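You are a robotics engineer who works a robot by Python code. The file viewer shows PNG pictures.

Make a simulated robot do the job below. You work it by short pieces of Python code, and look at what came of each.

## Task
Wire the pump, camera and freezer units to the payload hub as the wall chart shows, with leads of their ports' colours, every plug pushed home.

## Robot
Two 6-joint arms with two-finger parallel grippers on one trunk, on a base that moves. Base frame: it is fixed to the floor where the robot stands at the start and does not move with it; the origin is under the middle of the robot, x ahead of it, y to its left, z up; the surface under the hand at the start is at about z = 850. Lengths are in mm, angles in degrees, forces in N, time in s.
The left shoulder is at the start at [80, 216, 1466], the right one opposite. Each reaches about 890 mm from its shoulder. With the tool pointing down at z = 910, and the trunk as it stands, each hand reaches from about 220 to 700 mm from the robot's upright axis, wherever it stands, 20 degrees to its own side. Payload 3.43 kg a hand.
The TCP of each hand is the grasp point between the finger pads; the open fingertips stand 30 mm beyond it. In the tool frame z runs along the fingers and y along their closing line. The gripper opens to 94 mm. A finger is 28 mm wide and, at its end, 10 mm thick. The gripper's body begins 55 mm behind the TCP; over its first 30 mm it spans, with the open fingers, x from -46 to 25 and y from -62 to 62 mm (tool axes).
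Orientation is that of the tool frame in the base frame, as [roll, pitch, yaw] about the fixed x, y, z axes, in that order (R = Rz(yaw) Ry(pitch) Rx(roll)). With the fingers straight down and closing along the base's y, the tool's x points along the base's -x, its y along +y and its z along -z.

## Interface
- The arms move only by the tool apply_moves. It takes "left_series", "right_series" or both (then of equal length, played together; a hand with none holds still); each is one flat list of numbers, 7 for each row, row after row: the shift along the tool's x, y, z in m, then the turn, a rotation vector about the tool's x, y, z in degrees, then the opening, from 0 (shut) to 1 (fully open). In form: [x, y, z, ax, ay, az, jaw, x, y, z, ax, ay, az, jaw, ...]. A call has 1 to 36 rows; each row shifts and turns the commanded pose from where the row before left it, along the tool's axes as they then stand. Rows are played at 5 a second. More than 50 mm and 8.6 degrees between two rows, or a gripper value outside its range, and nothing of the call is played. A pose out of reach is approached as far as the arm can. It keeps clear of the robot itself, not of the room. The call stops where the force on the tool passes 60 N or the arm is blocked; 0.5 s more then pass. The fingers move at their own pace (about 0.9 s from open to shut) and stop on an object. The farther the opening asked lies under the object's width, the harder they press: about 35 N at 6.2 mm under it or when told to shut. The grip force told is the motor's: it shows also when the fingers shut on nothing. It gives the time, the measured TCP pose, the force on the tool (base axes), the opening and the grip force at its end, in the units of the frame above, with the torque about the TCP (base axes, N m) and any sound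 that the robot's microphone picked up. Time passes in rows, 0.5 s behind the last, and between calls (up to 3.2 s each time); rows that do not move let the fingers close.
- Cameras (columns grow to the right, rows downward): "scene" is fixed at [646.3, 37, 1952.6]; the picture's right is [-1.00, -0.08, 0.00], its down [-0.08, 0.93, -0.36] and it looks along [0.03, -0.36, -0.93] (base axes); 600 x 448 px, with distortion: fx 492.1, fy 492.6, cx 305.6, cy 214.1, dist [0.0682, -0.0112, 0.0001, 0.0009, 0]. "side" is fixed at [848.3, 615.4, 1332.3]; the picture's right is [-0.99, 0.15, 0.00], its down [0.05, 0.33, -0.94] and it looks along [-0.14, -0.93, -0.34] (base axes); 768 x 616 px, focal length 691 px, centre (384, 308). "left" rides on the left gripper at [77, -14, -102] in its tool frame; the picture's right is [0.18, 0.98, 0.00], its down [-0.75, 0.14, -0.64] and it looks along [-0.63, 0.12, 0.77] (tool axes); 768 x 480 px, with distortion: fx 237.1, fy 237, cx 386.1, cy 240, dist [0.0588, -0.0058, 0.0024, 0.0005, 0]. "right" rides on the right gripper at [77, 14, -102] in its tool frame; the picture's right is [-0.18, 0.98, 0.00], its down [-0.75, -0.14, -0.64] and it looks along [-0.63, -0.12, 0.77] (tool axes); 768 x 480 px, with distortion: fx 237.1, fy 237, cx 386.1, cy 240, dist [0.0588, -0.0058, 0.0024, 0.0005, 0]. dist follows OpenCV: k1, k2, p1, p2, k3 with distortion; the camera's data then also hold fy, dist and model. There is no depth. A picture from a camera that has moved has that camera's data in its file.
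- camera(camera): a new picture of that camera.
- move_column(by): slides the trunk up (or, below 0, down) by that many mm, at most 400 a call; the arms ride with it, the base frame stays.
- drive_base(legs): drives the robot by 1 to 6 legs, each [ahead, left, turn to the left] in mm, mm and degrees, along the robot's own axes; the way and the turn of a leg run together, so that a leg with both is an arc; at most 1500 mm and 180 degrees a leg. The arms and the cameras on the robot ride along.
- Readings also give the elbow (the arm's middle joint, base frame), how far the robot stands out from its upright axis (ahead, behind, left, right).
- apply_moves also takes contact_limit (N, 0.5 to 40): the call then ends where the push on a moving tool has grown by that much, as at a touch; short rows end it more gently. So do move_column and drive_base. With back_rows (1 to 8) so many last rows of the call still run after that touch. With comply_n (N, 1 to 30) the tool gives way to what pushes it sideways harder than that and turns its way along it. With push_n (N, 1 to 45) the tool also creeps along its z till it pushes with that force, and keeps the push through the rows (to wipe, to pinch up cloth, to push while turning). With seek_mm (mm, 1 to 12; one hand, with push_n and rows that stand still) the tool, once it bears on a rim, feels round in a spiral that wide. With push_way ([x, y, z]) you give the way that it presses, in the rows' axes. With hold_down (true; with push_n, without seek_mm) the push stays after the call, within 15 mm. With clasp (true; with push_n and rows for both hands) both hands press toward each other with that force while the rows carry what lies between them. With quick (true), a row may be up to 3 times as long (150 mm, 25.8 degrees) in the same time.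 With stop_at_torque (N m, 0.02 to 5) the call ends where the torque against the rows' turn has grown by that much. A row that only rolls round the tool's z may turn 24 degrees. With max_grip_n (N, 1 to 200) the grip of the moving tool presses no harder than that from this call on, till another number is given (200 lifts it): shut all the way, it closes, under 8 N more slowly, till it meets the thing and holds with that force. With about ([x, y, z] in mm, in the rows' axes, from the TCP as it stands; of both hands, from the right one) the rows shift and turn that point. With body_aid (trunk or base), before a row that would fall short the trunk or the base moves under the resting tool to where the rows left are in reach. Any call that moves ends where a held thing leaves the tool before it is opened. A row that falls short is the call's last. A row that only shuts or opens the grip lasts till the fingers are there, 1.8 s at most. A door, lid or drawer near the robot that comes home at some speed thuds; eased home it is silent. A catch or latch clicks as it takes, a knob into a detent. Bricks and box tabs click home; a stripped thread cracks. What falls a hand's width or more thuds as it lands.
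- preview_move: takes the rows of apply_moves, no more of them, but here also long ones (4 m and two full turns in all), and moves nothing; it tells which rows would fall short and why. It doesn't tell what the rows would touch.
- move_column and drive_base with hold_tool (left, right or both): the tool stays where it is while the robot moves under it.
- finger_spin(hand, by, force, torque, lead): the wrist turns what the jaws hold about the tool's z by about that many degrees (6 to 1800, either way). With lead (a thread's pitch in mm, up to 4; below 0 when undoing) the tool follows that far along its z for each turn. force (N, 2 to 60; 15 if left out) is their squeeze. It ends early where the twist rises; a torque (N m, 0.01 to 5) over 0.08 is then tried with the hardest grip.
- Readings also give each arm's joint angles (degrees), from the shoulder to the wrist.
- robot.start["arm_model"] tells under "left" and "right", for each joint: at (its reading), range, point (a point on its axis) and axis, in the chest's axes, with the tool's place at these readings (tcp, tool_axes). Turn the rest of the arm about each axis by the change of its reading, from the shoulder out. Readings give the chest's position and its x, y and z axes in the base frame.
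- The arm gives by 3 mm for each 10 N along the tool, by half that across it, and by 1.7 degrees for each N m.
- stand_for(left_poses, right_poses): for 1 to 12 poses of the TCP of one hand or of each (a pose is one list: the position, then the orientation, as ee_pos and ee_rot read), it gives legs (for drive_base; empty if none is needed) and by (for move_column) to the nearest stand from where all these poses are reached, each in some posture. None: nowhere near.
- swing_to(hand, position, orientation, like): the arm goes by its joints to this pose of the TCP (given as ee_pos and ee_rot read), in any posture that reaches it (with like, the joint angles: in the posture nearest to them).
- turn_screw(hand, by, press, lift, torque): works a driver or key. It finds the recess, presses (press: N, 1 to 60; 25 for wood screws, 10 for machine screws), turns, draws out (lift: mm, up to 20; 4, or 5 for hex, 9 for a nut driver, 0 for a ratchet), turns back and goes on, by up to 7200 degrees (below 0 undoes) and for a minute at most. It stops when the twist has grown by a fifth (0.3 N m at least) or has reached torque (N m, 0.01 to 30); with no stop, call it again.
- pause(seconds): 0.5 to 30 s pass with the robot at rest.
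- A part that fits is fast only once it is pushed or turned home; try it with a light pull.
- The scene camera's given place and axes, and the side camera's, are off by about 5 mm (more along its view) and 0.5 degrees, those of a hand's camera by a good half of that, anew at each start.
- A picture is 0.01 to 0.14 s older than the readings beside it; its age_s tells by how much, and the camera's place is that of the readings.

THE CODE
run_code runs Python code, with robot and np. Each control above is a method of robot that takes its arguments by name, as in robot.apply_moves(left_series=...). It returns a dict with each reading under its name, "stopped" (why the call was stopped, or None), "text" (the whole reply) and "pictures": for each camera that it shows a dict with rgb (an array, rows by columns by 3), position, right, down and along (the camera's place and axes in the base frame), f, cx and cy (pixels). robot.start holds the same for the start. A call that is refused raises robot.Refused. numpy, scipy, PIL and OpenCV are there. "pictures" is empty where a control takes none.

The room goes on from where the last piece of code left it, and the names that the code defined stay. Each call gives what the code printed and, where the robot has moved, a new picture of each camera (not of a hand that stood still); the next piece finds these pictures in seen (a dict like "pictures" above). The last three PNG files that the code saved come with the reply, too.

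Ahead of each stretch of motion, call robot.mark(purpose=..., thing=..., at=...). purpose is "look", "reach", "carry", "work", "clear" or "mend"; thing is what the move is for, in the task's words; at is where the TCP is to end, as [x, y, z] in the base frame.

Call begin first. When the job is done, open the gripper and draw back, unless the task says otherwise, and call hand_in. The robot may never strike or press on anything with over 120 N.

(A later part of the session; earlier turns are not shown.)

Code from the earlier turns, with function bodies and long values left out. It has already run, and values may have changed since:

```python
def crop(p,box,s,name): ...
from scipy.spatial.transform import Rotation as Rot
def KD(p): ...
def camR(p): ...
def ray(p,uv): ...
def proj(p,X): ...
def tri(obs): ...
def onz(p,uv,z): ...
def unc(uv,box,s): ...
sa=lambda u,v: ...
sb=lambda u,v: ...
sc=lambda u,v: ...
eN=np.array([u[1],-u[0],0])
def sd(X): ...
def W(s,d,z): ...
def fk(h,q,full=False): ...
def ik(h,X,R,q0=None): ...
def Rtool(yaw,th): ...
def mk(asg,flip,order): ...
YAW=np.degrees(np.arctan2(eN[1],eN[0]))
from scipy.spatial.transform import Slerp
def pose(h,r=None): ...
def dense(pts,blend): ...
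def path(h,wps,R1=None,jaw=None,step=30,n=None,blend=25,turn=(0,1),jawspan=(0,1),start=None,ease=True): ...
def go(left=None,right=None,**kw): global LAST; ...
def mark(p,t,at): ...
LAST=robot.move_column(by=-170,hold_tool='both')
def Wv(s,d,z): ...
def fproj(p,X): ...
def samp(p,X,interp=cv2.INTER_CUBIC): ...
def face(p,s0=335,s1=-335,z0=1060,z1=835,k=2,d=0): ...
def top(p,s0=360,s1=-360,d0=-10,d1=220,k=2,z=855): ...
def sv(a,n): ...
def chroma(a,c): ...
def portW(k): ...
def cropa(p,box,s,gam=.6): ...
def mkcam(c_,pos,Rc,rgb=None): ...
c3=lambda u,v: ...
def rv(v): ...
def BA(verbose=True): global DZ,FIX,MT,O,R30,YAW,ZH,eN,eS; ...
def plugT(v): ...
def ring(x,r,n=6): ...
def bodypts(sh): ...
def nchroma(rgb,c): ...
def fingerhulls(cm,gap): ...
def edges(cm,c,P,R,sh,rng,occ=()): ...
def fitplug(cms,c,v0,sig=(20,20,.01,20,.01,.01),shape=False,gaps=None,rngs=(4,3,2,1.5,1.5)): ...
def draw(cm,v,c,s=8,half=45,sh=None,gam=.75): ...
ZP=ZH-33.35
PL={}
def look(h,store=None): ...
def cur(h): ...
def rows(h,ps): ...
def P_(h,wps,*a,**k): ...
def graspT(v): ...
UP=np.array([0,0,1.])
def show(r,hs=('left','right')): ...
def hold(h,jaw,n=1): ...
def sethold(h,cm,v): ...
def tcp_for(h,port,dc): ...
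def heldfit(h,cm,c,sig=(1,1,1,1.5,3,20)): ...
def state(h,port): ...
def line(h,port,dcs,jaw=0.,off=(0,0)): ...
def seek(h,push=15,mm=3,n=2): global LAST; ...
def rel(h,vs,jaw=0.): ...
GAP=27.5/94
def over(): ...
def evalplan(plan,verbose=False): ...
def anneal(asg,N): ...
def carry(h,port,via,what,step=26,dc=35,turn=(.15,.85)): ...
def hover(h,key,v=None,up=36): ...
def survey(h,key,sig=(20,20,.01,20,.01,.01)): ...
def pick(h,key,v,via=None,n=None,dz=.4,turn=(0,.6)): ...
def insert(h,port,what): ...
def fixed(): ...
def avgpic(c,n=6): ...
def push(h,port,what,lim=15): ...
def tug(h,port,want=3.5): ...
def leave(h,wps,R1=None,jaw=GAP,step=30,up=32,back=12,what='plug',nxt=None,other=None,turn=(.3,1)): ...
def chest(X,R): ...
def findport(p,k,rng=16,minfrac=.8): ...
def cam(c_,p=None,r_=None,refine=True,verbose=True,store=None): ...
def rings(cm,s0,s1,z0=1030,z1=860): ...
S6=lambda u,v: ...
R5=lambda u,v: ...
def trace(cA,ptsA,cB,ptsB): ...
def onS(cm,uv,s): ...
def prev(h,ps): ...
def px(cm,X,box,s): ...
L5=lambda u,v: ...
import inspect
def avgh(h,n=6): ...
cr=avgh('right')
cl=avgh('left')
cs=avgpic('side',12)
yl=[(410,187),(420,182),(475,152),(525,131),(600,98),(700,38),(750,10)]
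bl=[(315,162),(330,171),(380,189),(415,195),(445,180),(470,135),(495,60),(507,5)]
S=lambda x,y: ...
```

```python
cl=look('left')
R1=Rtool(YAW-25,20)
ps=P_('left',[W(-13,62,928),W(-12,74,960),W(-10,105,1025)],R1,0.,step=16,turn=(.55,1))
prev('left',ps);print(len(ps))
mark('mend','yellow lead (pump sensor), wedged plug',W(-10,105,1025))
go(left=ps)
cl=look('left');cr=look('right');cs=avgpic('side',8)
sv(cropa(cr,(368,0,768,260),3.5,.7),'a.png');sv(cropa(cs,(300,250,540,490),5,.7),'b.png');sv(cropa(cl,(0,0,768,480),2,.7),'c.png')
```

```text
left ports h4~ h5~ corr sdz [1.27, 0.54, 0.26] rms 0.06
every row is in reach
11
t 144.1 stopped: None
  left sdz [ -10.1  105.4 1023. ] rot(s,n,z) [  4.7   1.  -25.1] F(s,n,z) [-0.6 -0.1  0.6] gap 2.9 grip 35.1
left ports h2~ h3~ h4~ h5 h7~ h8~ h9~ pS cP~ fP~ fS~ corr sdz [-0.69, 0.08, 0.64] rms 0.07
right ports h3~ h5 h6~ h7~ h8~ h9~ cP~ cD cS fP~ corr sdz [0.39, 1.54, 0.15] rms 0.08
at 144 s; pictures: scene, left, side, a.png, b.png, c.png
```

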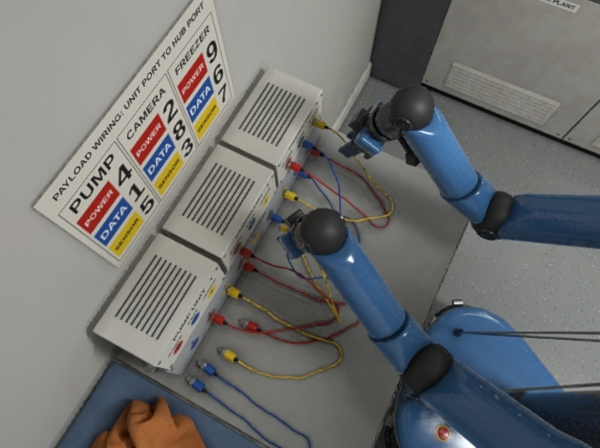

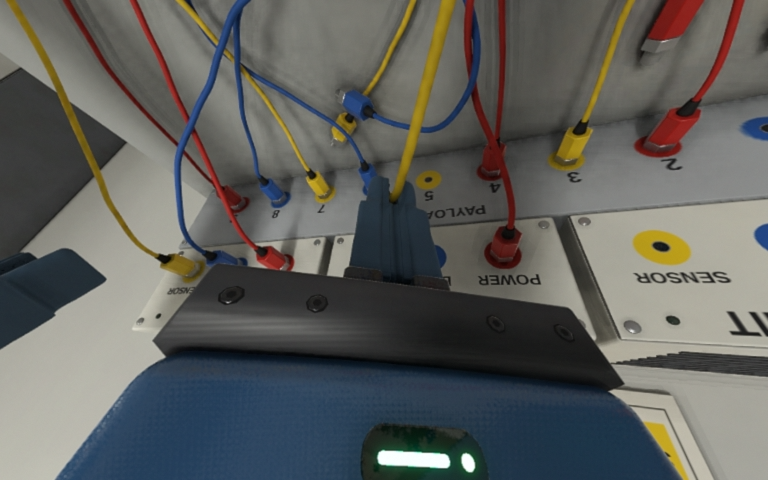

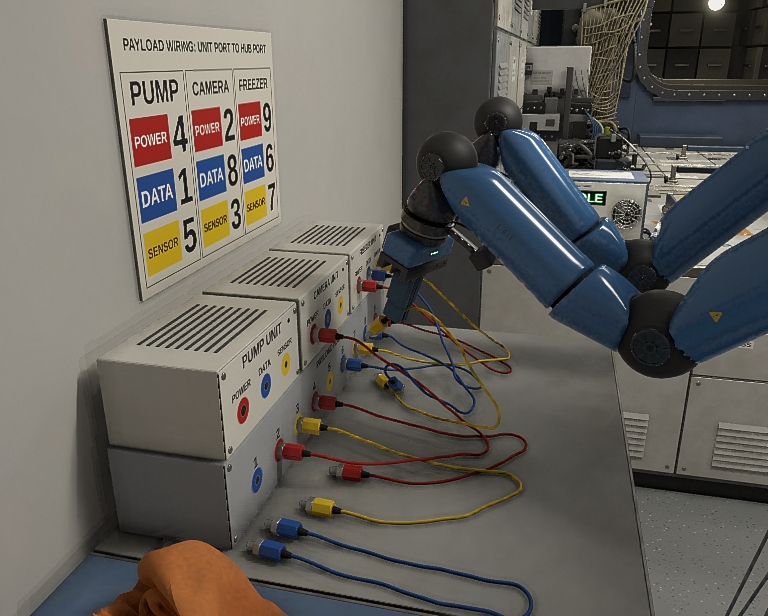

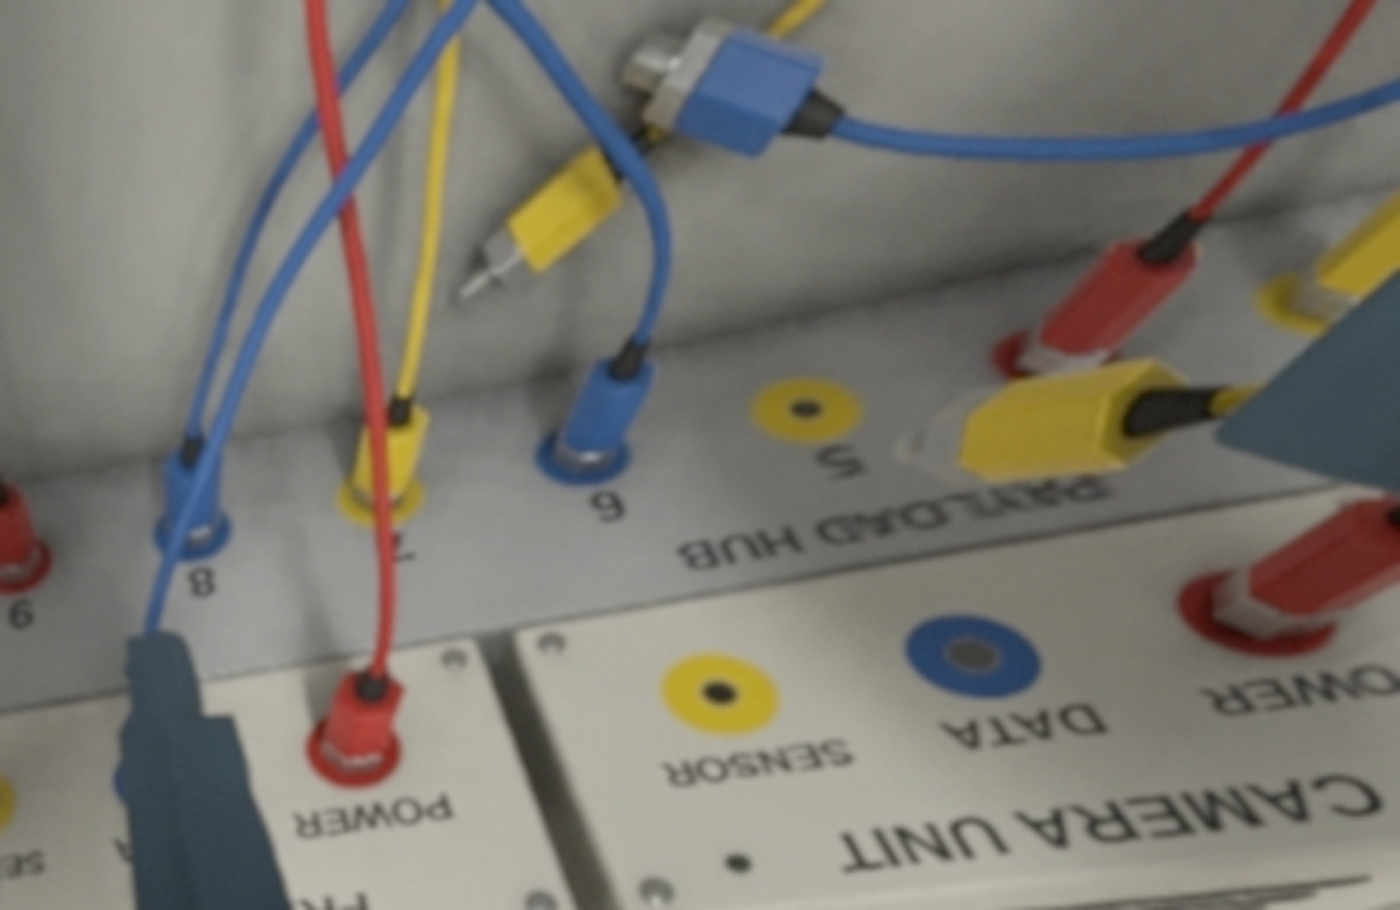

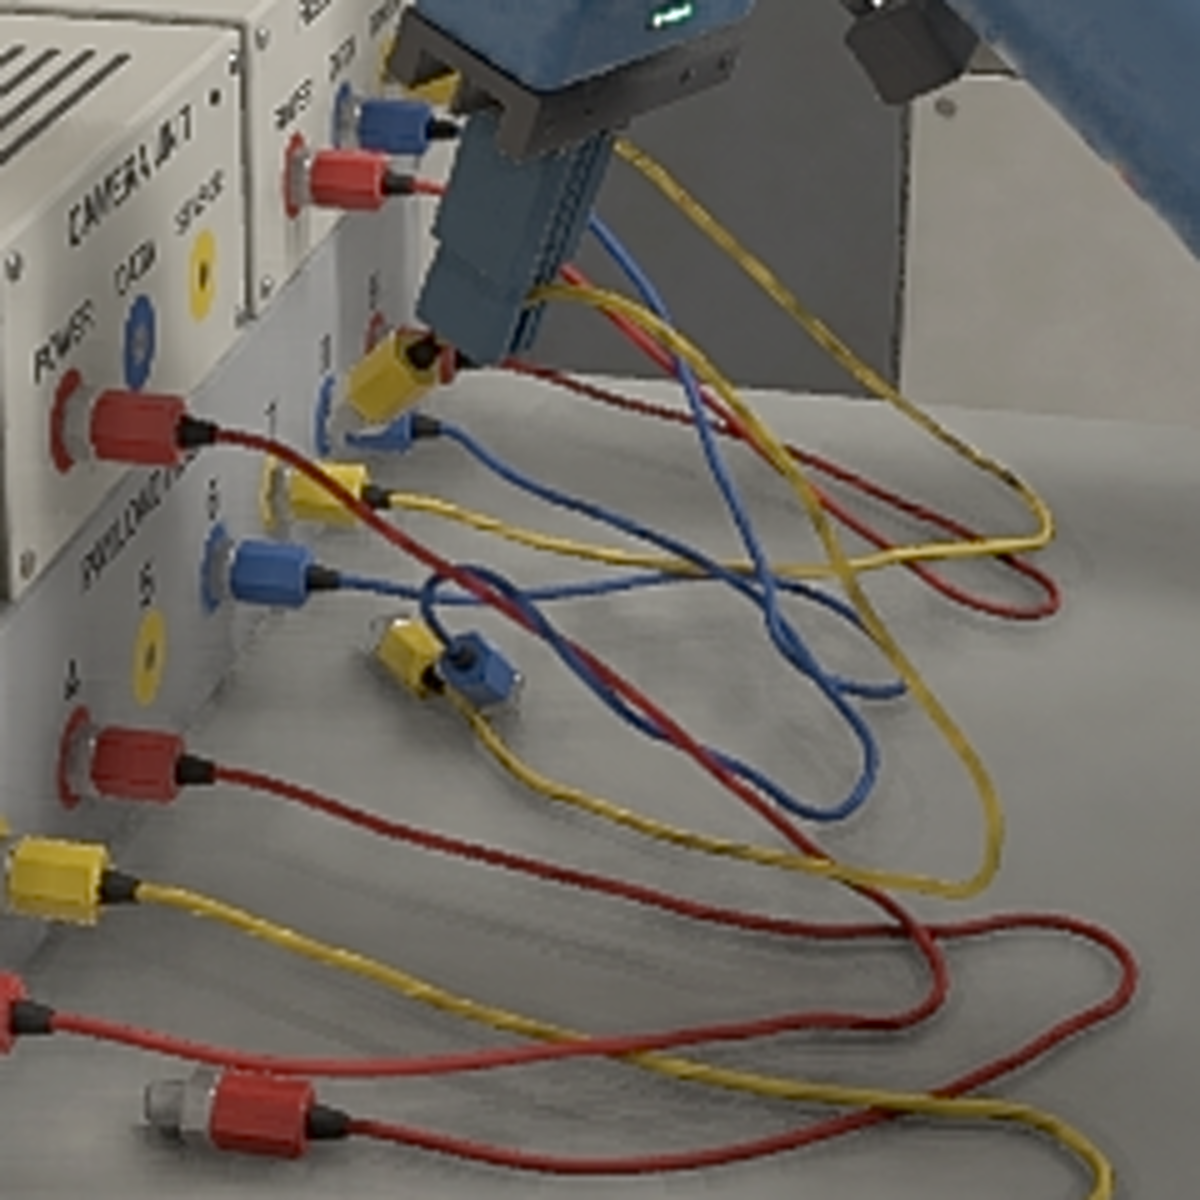

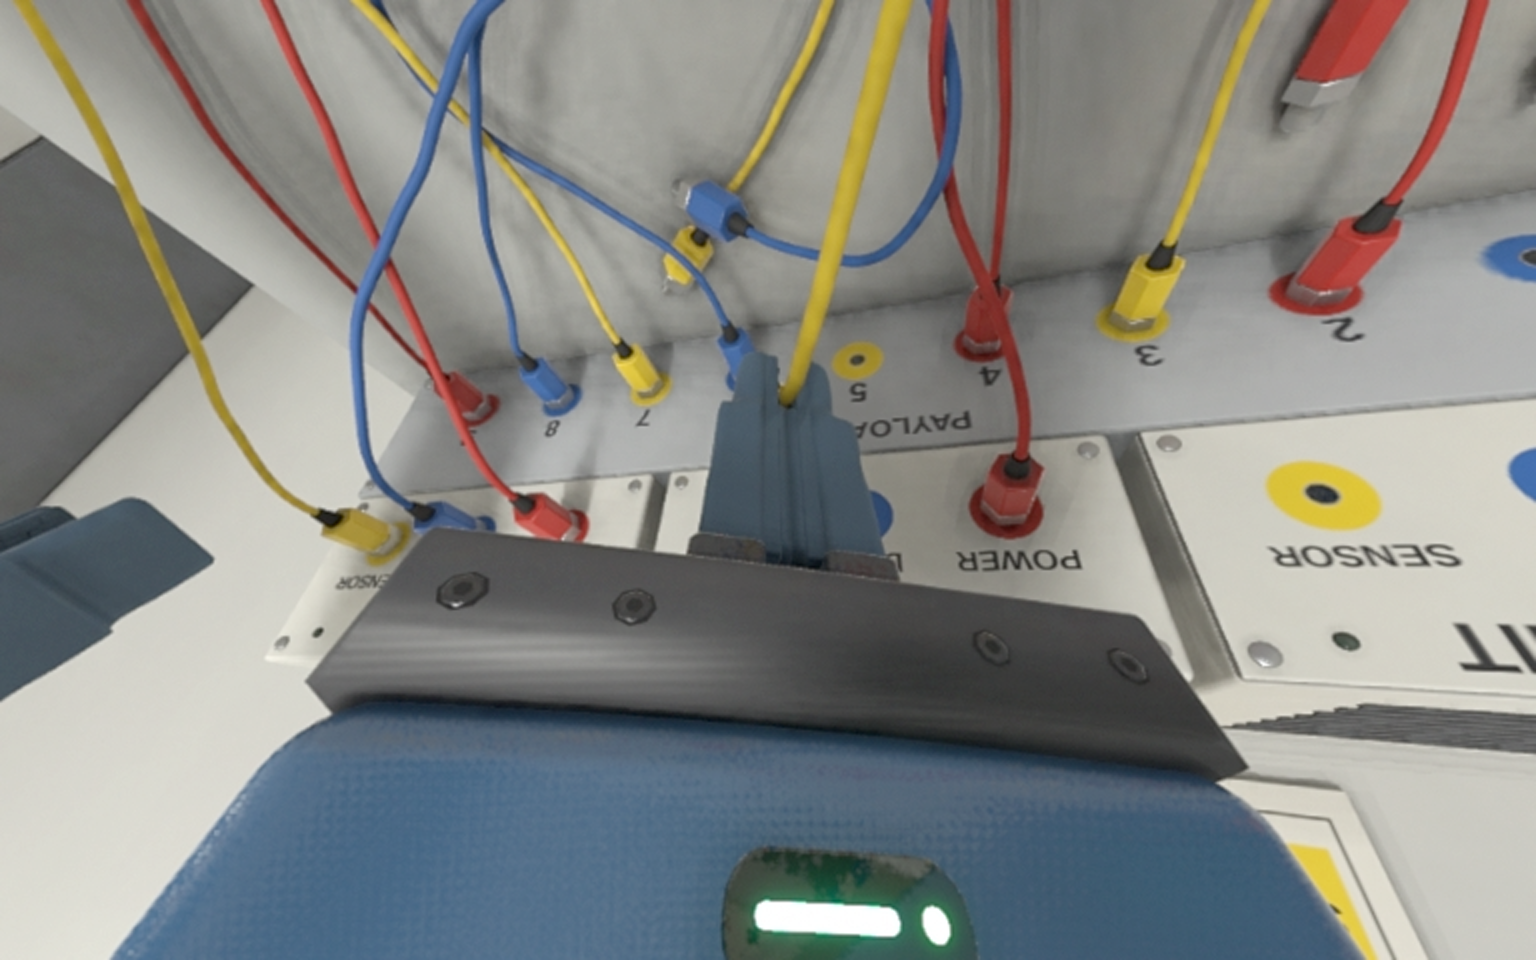

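```python
cr=avgh('right');cs=avgpic('side',12);csc=avgpic('scene',12)
Rr=lambda x,y:(368+x/3.5,y/3.5);S=lambda x,y:(300+x/5,250+y/5)
for a,b in [((1060,420),(390,378)),((1215,403),(432,342))]:
    X,e=tri([(cr,Rr(*a)),(cs,S(*b))]);print(sd(X),e)
X,e=tri([(cr,Rr(1060,420)),(cs,S(390,378))])
f=fitplug([cr,cs],'y',[*sd(X),-25,-35,0],sig=(10,10,10,20,20,30));print(f)
vF=f[0][:6];P,Rp_=plugT(vF);p,R=cur('left');print('centre in tool',R.T@(P-p),'axis in tool',R.T@Rp_[:,0])
sv(np.hstack([draw(cr,vF,'y',half=60,s=6),draw(cs,vF,'y',half=30,s=12)]),'a.png')
sv(top(csc,s0=380,s1=-380,d0=-10,d1=430,k=1.8,z=852),'b.png')
sv(cropa(csc,(200,190,380,390),6,.7),'c.png')
```

```text
right ports h3~ h5 h6~ h7~ h8~ h9~ cP~ cD cS fP~ corr sdz [0.42, 1.5, 0.11] rms 0.08
[-25.5  67.6 973. ] [0.19043116118451936, 0.19043116118465667]
[-19.7  81.3 987.5] [0.023245021160469406, 0.023245021160106807]
(array([-25.8,  68. , 973.9, -21.8, -41.6,  15.1,   9.3,  21.5]), 0.4017299667506343, 137)
centre in tool [-20.8   2.3  60.6] axis in tool [-0.5  0.   0.9]
at 144 s; pictures: a.png, b.png, c.png
```

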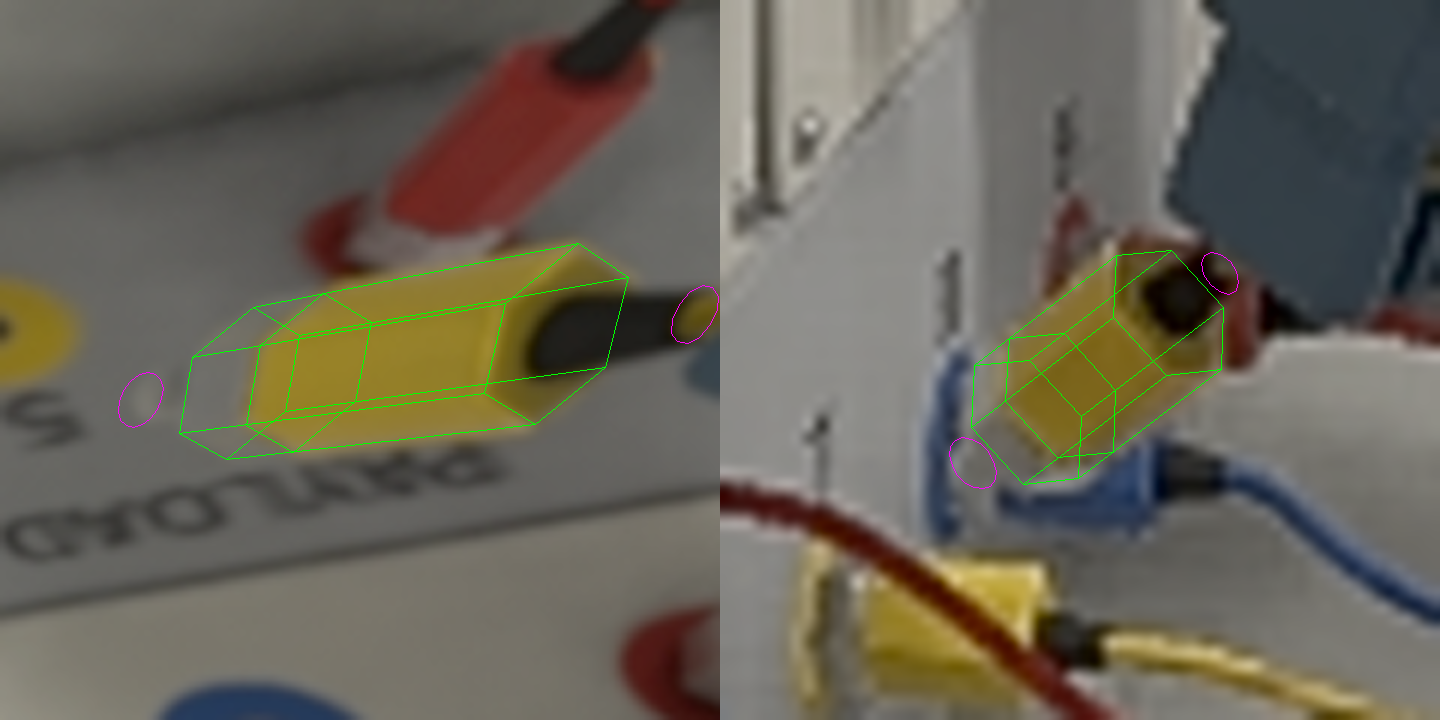

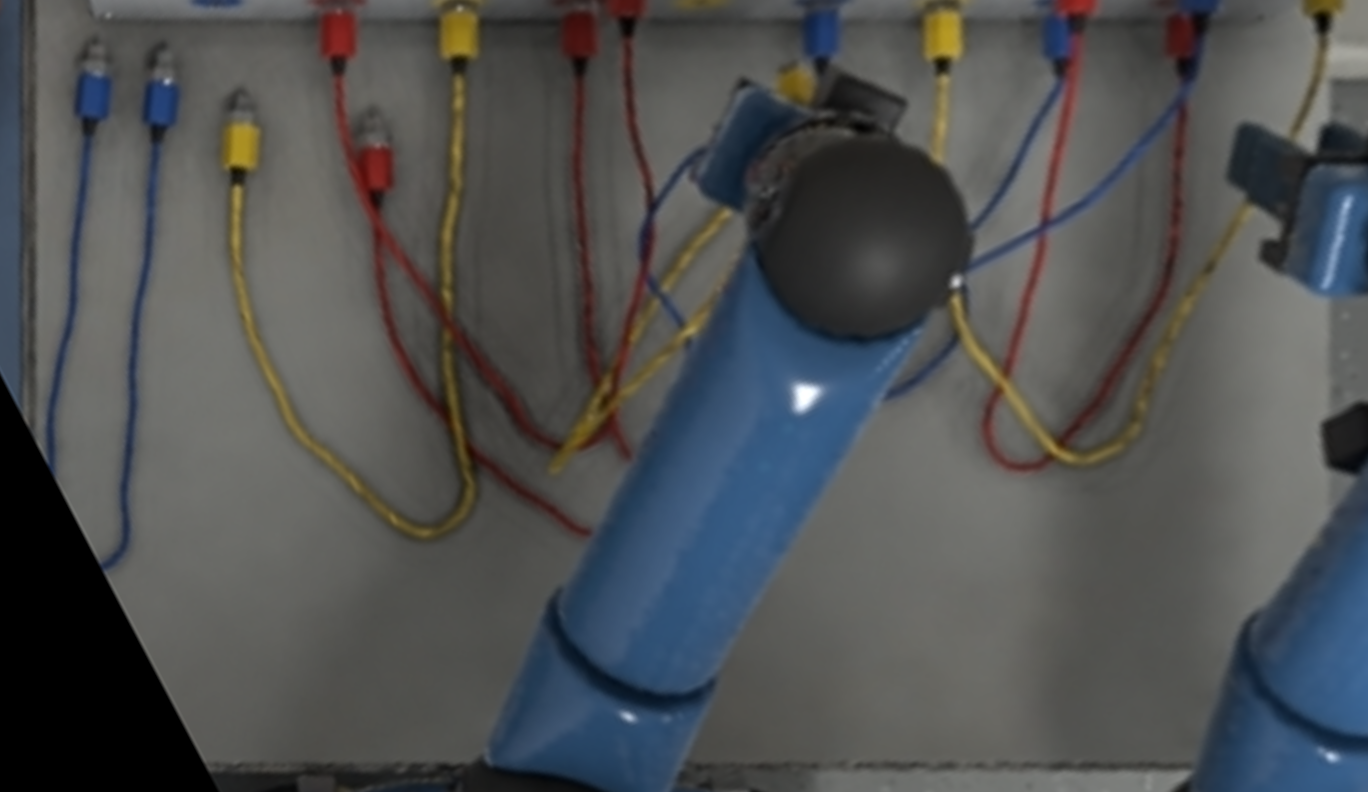

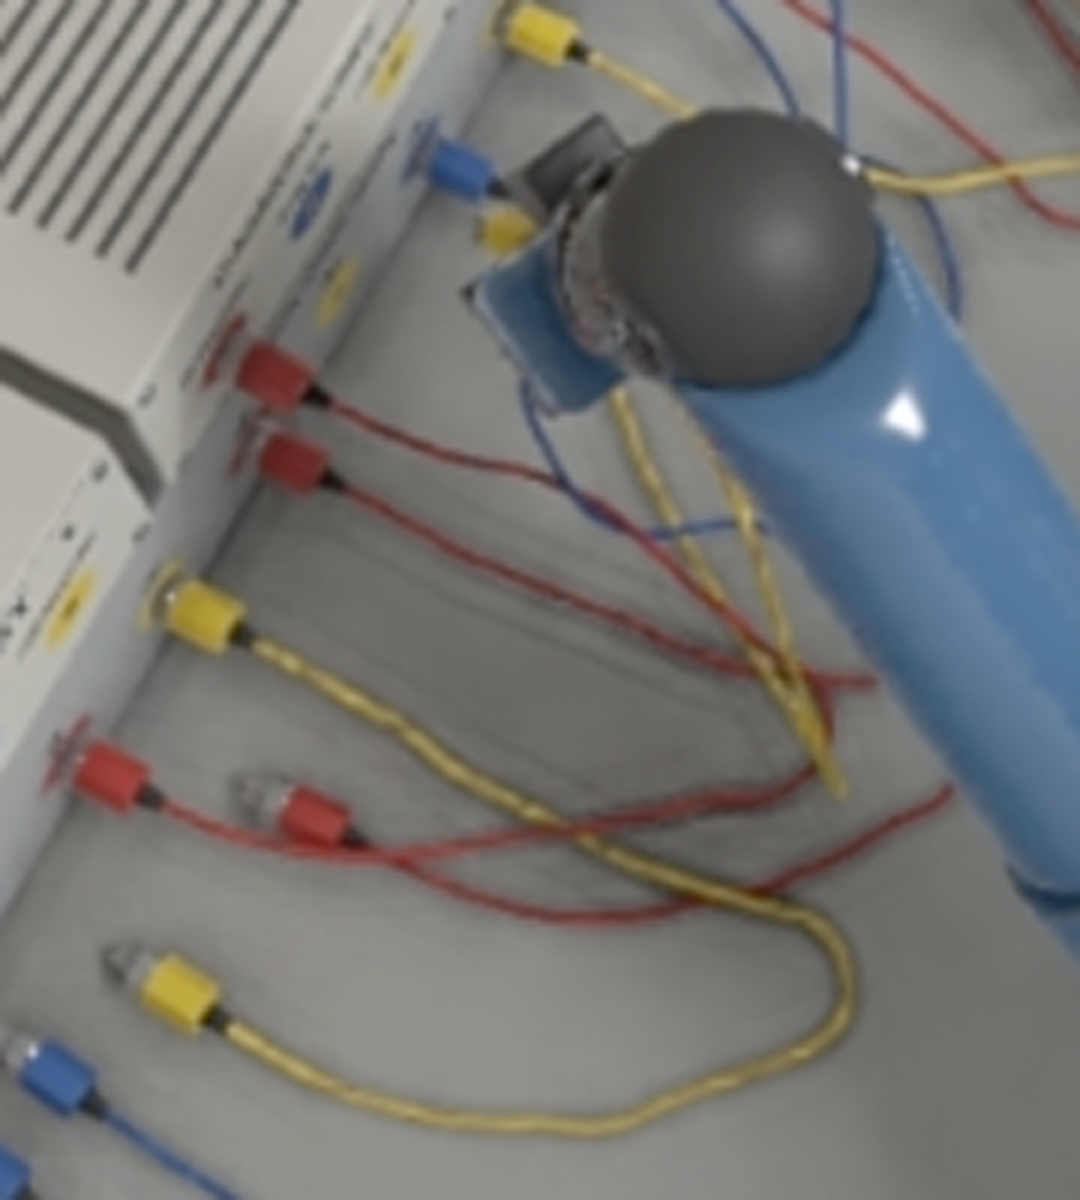

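```python
cl=look('left')
R2=Rtool(YAW-4,20);R3=Rtool(YAW-2,35)
a=P_('left',[W(15,150,1037),W(95,160,1035),W(102,150,990),W(102,130,915)],R2,0.,step=28)
n=len(a);sl=Slerp([0,.5,1],Rot.from_matrix([cur('left')[1],R2,R3]))
a=[(p,sl(min(1,(i+1)/n)).as_matrix(),0.) for i,(p,_,_) in enumerate(a)]
ps=a+[(W(102,130,903),R3,0.),(W(102,133,894),R3,0.),(W(102,137,888),R3,0.)]
for p,R,j in ps: print(sd(p),np.round(sd(p+R@np.array([-34.5,2,86]))))
prev('left',ps)
```

```text
left ports h2~ h3~ h4~ h5 h7~ h8~ h9~ pS cP~ fP~ fS~ corr sdz [-0.5, -0.35, 0.75] rms 0.07
[  -4.5  115.8 1026.9] [-25.  57. 958.]
[   3.7  130.1 1031.1] [-14.  71. 962.]
[  17.1  144.7 1035.1] [  3.  84. 966.]
[  38.3  152.9 1036.4] [ 28.  92. 967.]
[  62.8  156.  1035.8] [ 57.  94. 967.]
[  87.5  158.1 1031.1] [ 85.  96. 962.]
[  98.9  154.3 1009.6] [ 97.  90. 943.]
[101.4 148.7 985.7] [100.  81. 922.]
[102.  142.9 963.4] [100.  73. 903.]
[102.  137.7 943.7] [101.  65. 886.]
[102.  133.3 927.3] [101.  58. 873.]
[102. 130. 915.] [101.  52. 864.]
[102. 130. 903.] [101.  52. 852.]
[102. 133. 894.] [101.  55. 843.]
[102. 137. 888.] [101.  59. 837.]
left hand would fall short: row 4, 5 (row 4: joint 5 at its end (1 is at the shoulder); short by 22.0 mm and 3.0 degrees; another posture of the arm reaches the last pose; with body_aid the robot looks for a place from which the rows are in reach)
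at 144 s; pictures: scene, side
```

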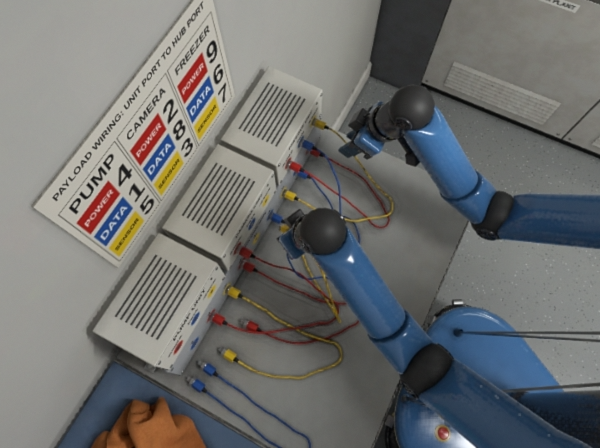

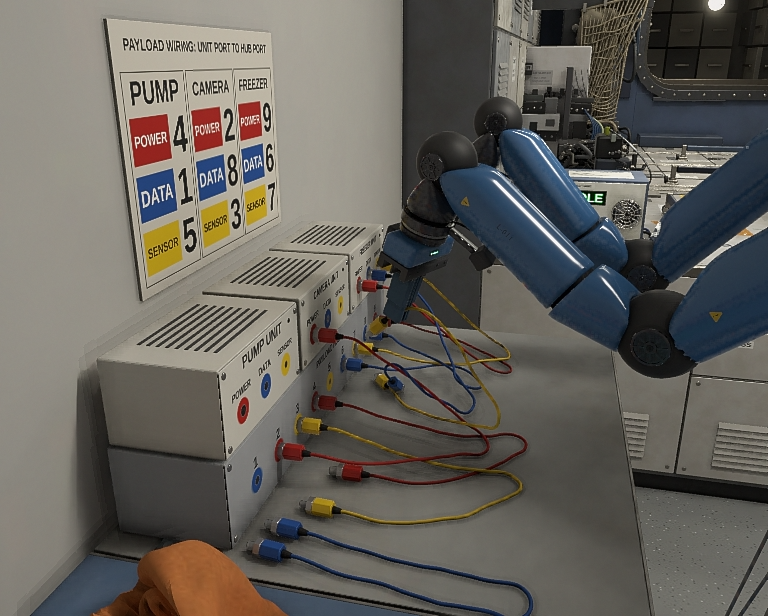

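```python
a=P_('left',[W(15,145,1039),W(95,155,1039),W(102,150,990),W(102,130,915)],R2,0.,step=28)
n=len(a);print(n)
yw=np.interp(np.arange(n),[-1,4,n-1],[-25,-6,-2]);tl=np.interp(np.arange(n),[-1,2,4,5,n-2],[20,14,14,16,35])
a=[(p,Rtool(YAW+y,t),0.) for (p,_,_),y,t in zip(a,yw,tl)]
ps=a+[(W(102,130,903),R3,0.),(W(102,133,894),R3,0.),(W(102,137,888),R3,0.)]
q=LAST['left_joint angles']
for p,R,j in ps:
    q,e=ik('left',*chest(p,R),q);print(sd(p),np.round(sd(p+R@np.array([-34.5,2,86]))),q[5].round(1),round(e,1))
prev('left',ps)
```

```text
11
[  -3.3  116.4 1028.1] [-23.  60. 957.] -111.9 0.0
[   6.9  131.3 1033.7] [ -8.  76. 961.] -115.0 4.8
[  25.   144.3 1038.2] [ 14.  91. 963.] -115.0 20.7
[  50.1  149.4 1039. ] [ 43.  96. 964.] -115.0 26.5
[  77.2  152.7 1038.4] [ 74.  99. 963.] -115.0 30.4
[  97.   153.1 1021.1] [ 94.  96. 948.] -115.0 18.2
[100.8 149.7 994.2] [ 98.  87. 926.] -112.4 0.0
[102.  144.4 969.1] [ 99.  76. 906.] -103.9 0.0
[102.  138.5 947. ] [100.  65. 890.] -95.3 0.0
[102.  133.6 928.6] [100.  56. 878.] -86.9 0.0
[102. 130. 915.] [101.  52. 864.] -84.5 0.0
[102. 130. 903.] [101.  52. 852.] -82.5 0.0
[102. 133. 894.] [101.  55. 843.] -81.2 0.0
[102. 137. 888.] [101.  59. 837.] -80.5 0.0
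left hand would fall short: row 2, 3, 4, 5 (row 2: joint 5 at its end (1 is at the shoulder); short by 4.0 mm and 1.0 degrees; another posture of the arm reaches the last pose; with body_aid the robot looks for a place from which the rows are in reach)
at 144 s; pictures: scene, side
```

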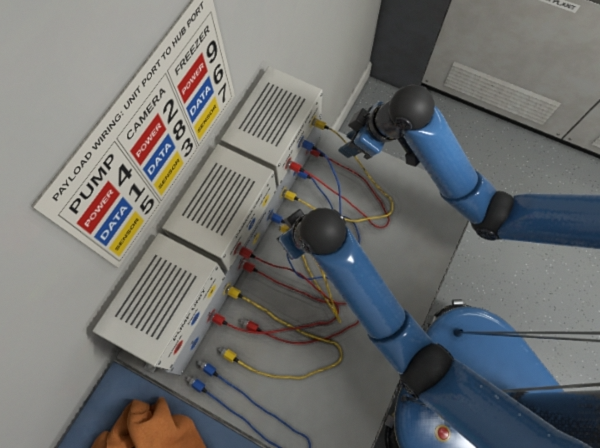

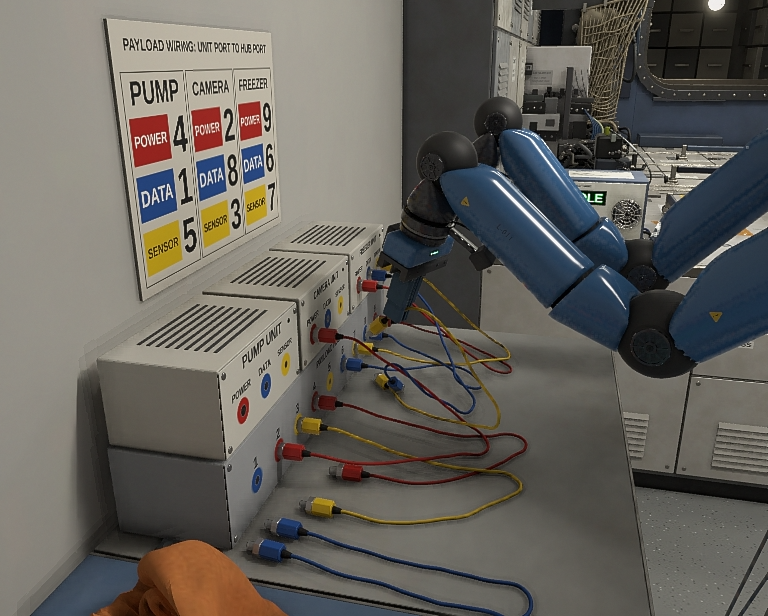

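```python
a=P_('left',[W(15,148,1028),W(95,158,1028),W(102,152,985),W(102,130,915)],R2,0.,step=28)
n=len(a);print(n)
yw=np.interp(np.arange(n),[-1,4,n-1],[-25,-6,-2]);tl=np.interp(np.arange(n),[-1,3,n-2],[20,35,35])
a=[(p,Rtool(YAW+y,t),0.) for (p,_,_),y,t in zip(a,yw,tl)]
ps=a+[(W(102,130,903),R3,0.),(W(102,133,894),R3,0.),(W(102,137,888),R3,0.)]
q=LAST['left_joint angles'];bad=0
for p,R,j in ps:
    q,e=ik('left',*chest(p,R),q);print(sd(p),np.round(sd(p+R@np.array([-34.5,2,86]))),q[5].round(1),round(e,1));bad=max(bad,e)
t=robot.preview_move(left_series=rows('left',ps))['text'];print(t)
if 'every row' in t:
    mark('mend','yellow lead (pump sensor), lay plug flat',ps[-1][0]);go(left=ps)
    cl=look('left');cs=avgpic('side',8);sv(cropa(cs,(280,290,560,510),5,.7),'a.png');sv(over(),'b.png')
```

```text
11
[  -3.7  116.7 1024.9] [-26.  54. 960.] -107.3 0.0
[   6.1  132.2 1026.4] [-13.  64. 966.] -106.6 0.0
[  22.8  146.1 1027.7] [  7.  74. 972.] -105.4 0.0
[  46.7  152.  1028. ] [ 35.  75. 977.] -103.1 0.0
[  72.9  155.2 1027.9] [ 67.  78. 977.] -104.1 0.0
[  95.4  156.1 1015.8] [ 90.  79. 965.] -102.6 0.0
[100.6 152.2 990.4] [ 96.  75. 940.] -98.2 0.0
[102.  146.1 966.5] [ 99.  69. 916.] -93.9 0.0
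[102.  139.6 945.4] [ 99.  62. 895.] -90.0 0.0
[102.  134.1 927.9] [100.  56. 877.] -86.8 0.0
[102. 130. 915.] [101.  52. 864.] -84.5 0.0
[102. 130. 903.] [101.  52. 852.] -82.5 0.0
[102. 133. 894.] [101.  55. 843.] -81.2 0.0
[102. 137. 888.] [101.  59. 837.] -80.5 0.0
every row is in reach
t 147.7 stopped: None
  left sdz [101.9 137.2 887.7] rot(s,n,z) [-10.   -0.2  -2.2] F(s,n,z) [0.8 0.5 0.8] gap 2.8 grip 34.9
left ports h1~ h4~ h5~ h7~ fP~ corr sdz [0.12, 1.29, -0.88] rms 0.11
at 148 s; pictures: scene, left, side, a.png, b.png
```

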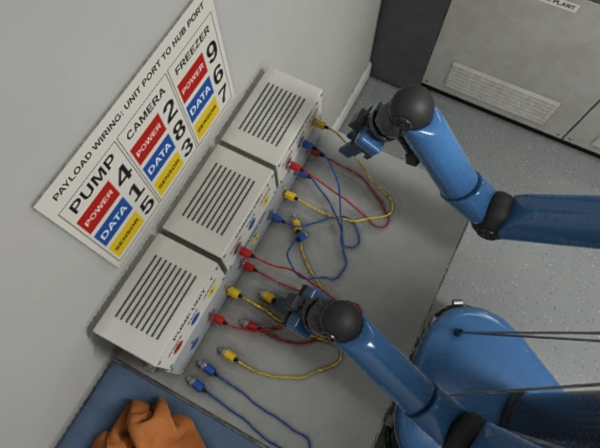

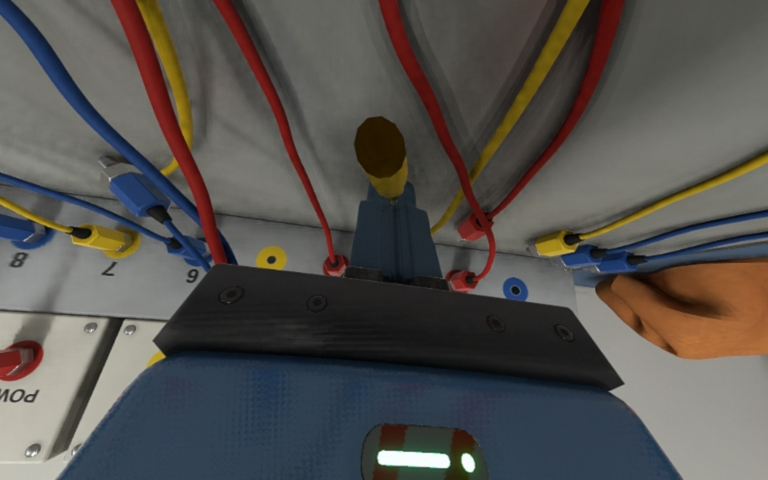

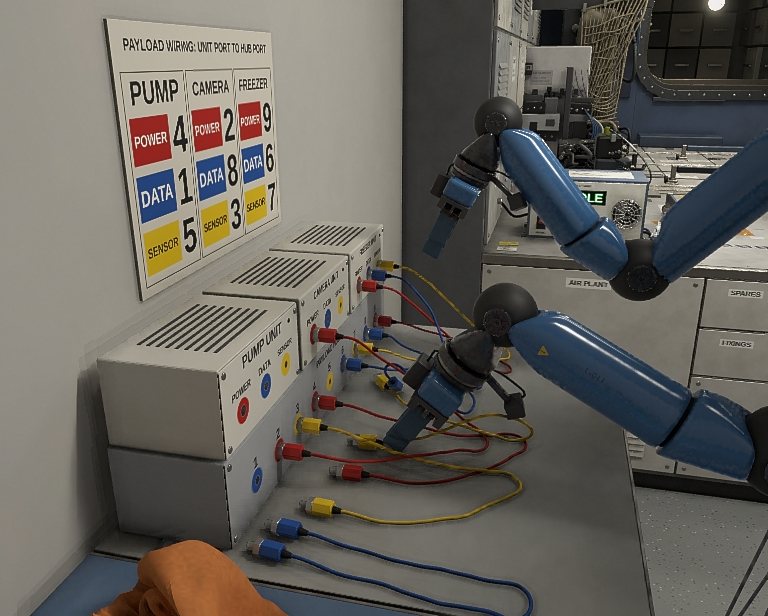

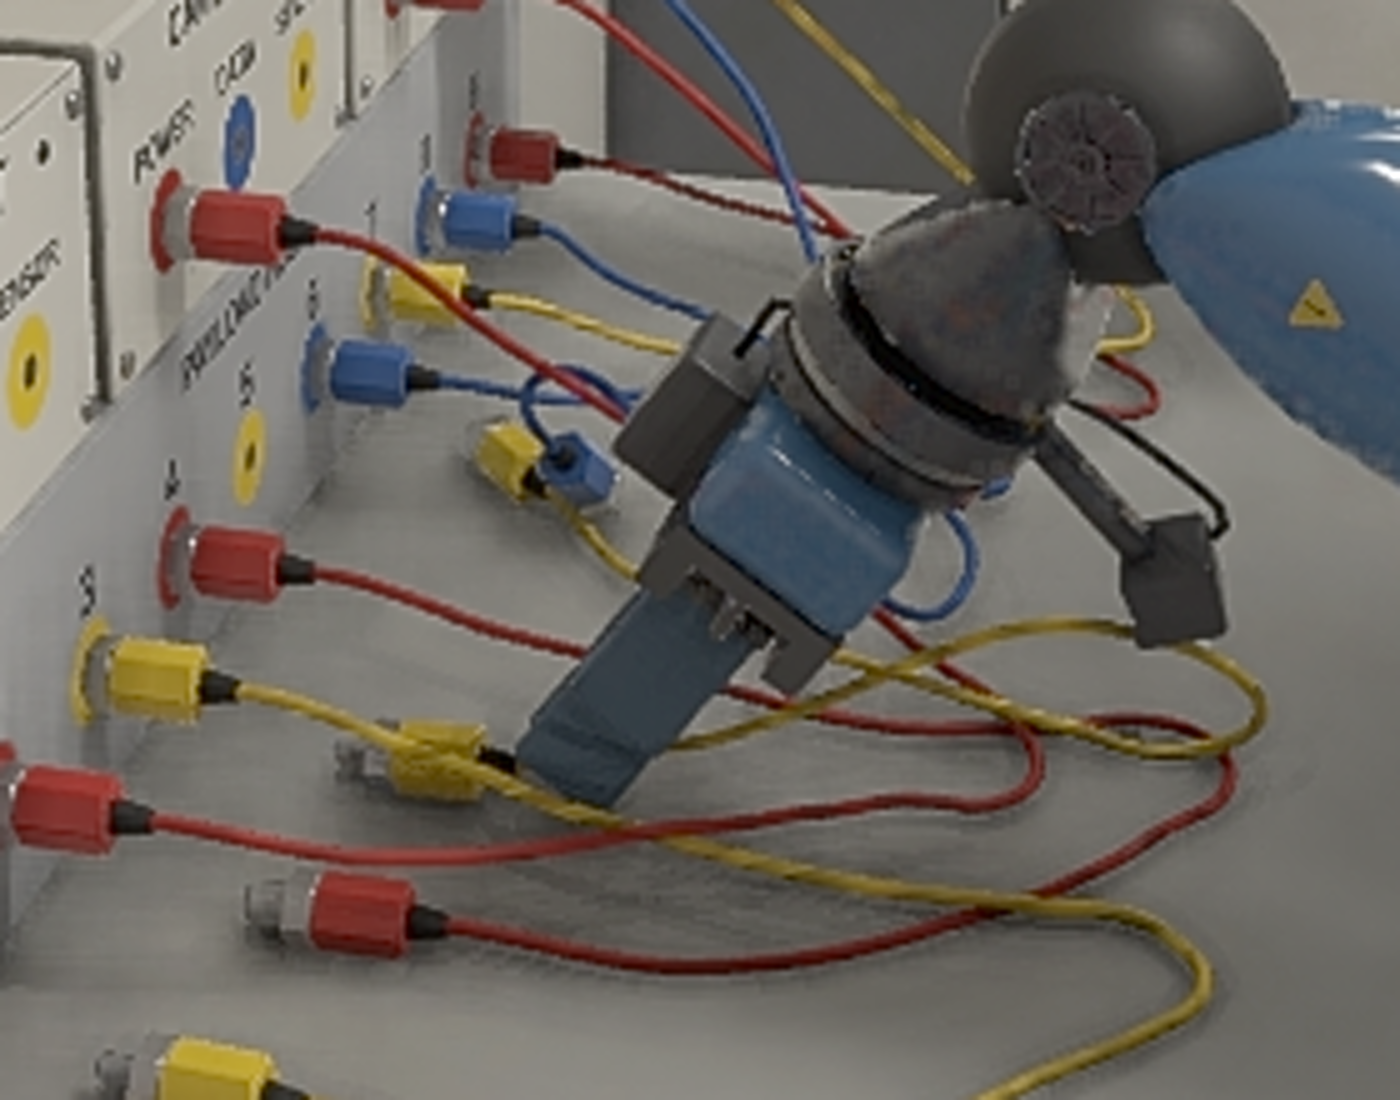

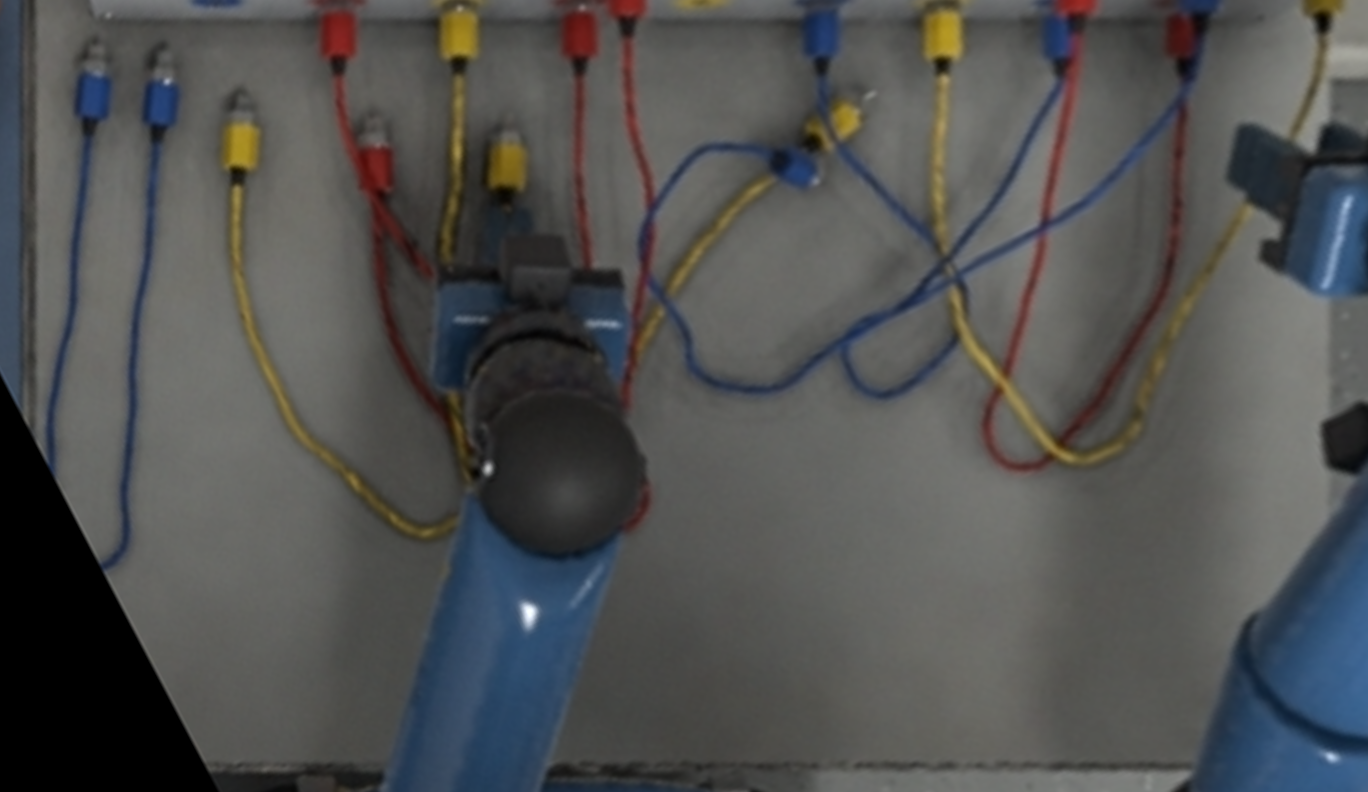

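```python
PL['F1']=np.array([99.5,82,ZP,-2,0,0])
hp,Rg=hover('left','F1',up=24)
p,R=cur('left')
mark('reach','yellow lead plug for pump sensor',hp)
ps=[(p,R,GAP*.6)]
go(left=ps)
ps=P_('left',[p+12*UP+12*eN,hp],Rg,GAP,step=18,jawspan=(0,.4))
go(left=ps)
cm,v=survey('left','F1')
cs=avgpic('side',8);sv(cropa(cs,(280,290,560,510),5,.7),'c.png')
```

```text
t 148.2 stopped: None
  left sdz [101.9 136.9 888.2] rot(s,n,z) [-10.   -0.2  -2.2] F(s,n,z) [-0.6 -0.1  0.1] gap 16.6 grip 0.0
t 149.5 stopped: None
  left sdz [100.   97.4 907.6] rot(s,n,z) [-0.1 -0.1 -2. ] F(s,n,z) [0.8 0.3 0.6] gap 27.6 grip 0.1
left ports h1 h3~ h5 h6~ h7~ cS corr sdz [-0.15, 0.92, -0.65] rms 0.07
Traceback (most recent call last):
  File "code68", line 9, in <module>
    cm,v=survey('left','F1')
         ~~~~~~^^^^^^^^^^^^^
  File "code27", line 11, in survey
    cm=look(h,store=key+'pre');f=fitplug([cm],LC[key[0]],PL[key],gaps=[LAST[h+'_finger_gap']],sig=sig);print(key,'was',PL[key][:4],'now',f[0][:4],round(f[1],2),f[2])
                                                                                                                                         ~^^^
TypeError: 'NoneType' object is not subscriptable
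at 150 s; pictures: scene, left, side
```

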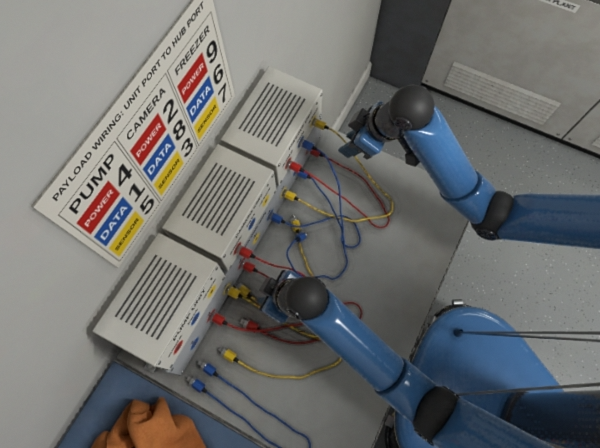

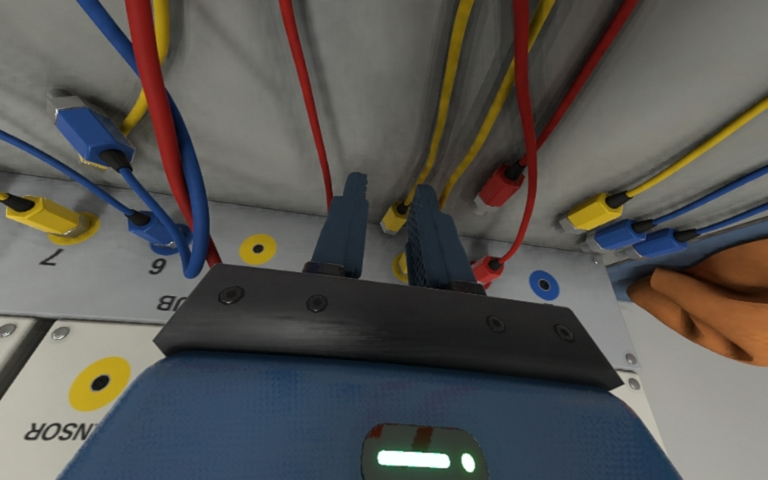

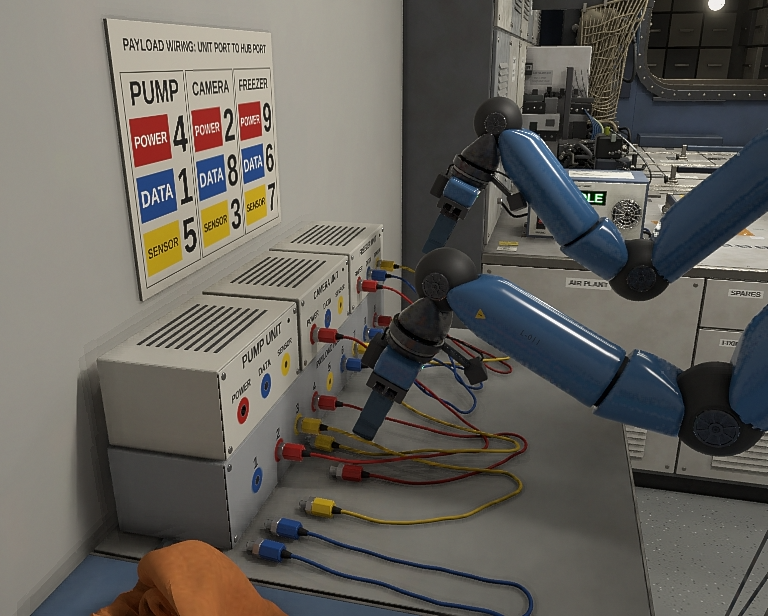

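```python
cl=avgh('left');cs=avgpic('side',10);csc=avgpic('scene',10)
X,e=tri([(cl,(394,219)),(cs,(323,442))]);print(sd(X),e)
f=fitplug([cl,cs],'y',[*sd(X)[:2],ZP,-10,0,0],gaps=[27.6,None],sig=(10,10,.01,20,.01,.01));print(f);v=f[0][:6]
sv(np.hstack([draw(cl,v,'y',half=45,s=8),draw(cs,v,'y',half=30,s=12)]),'a.png')
sv(cropa(cs,(280,290,560,510),5,.7),'b.png');sv(top(csc,s0=380,s1=-380,d0=-10,d1=430,k=1.8,z=852),'c.png')
```

```text
left ports h1 h3~ h5 h6~ h7~ cS corr sdz [0.04, 1.23, -0.16] rms 0.06
[111.9  26.5 856.9] [0.9452152362395964, 0.9452152362397053]
(array([112.5,  29.2, 856.3,  -6.2,   0. ,   0. ,   9.3,  21.5]), 0.519362964276226, 82)
at 150 s; pictures: a.png, b.png, c.png
```

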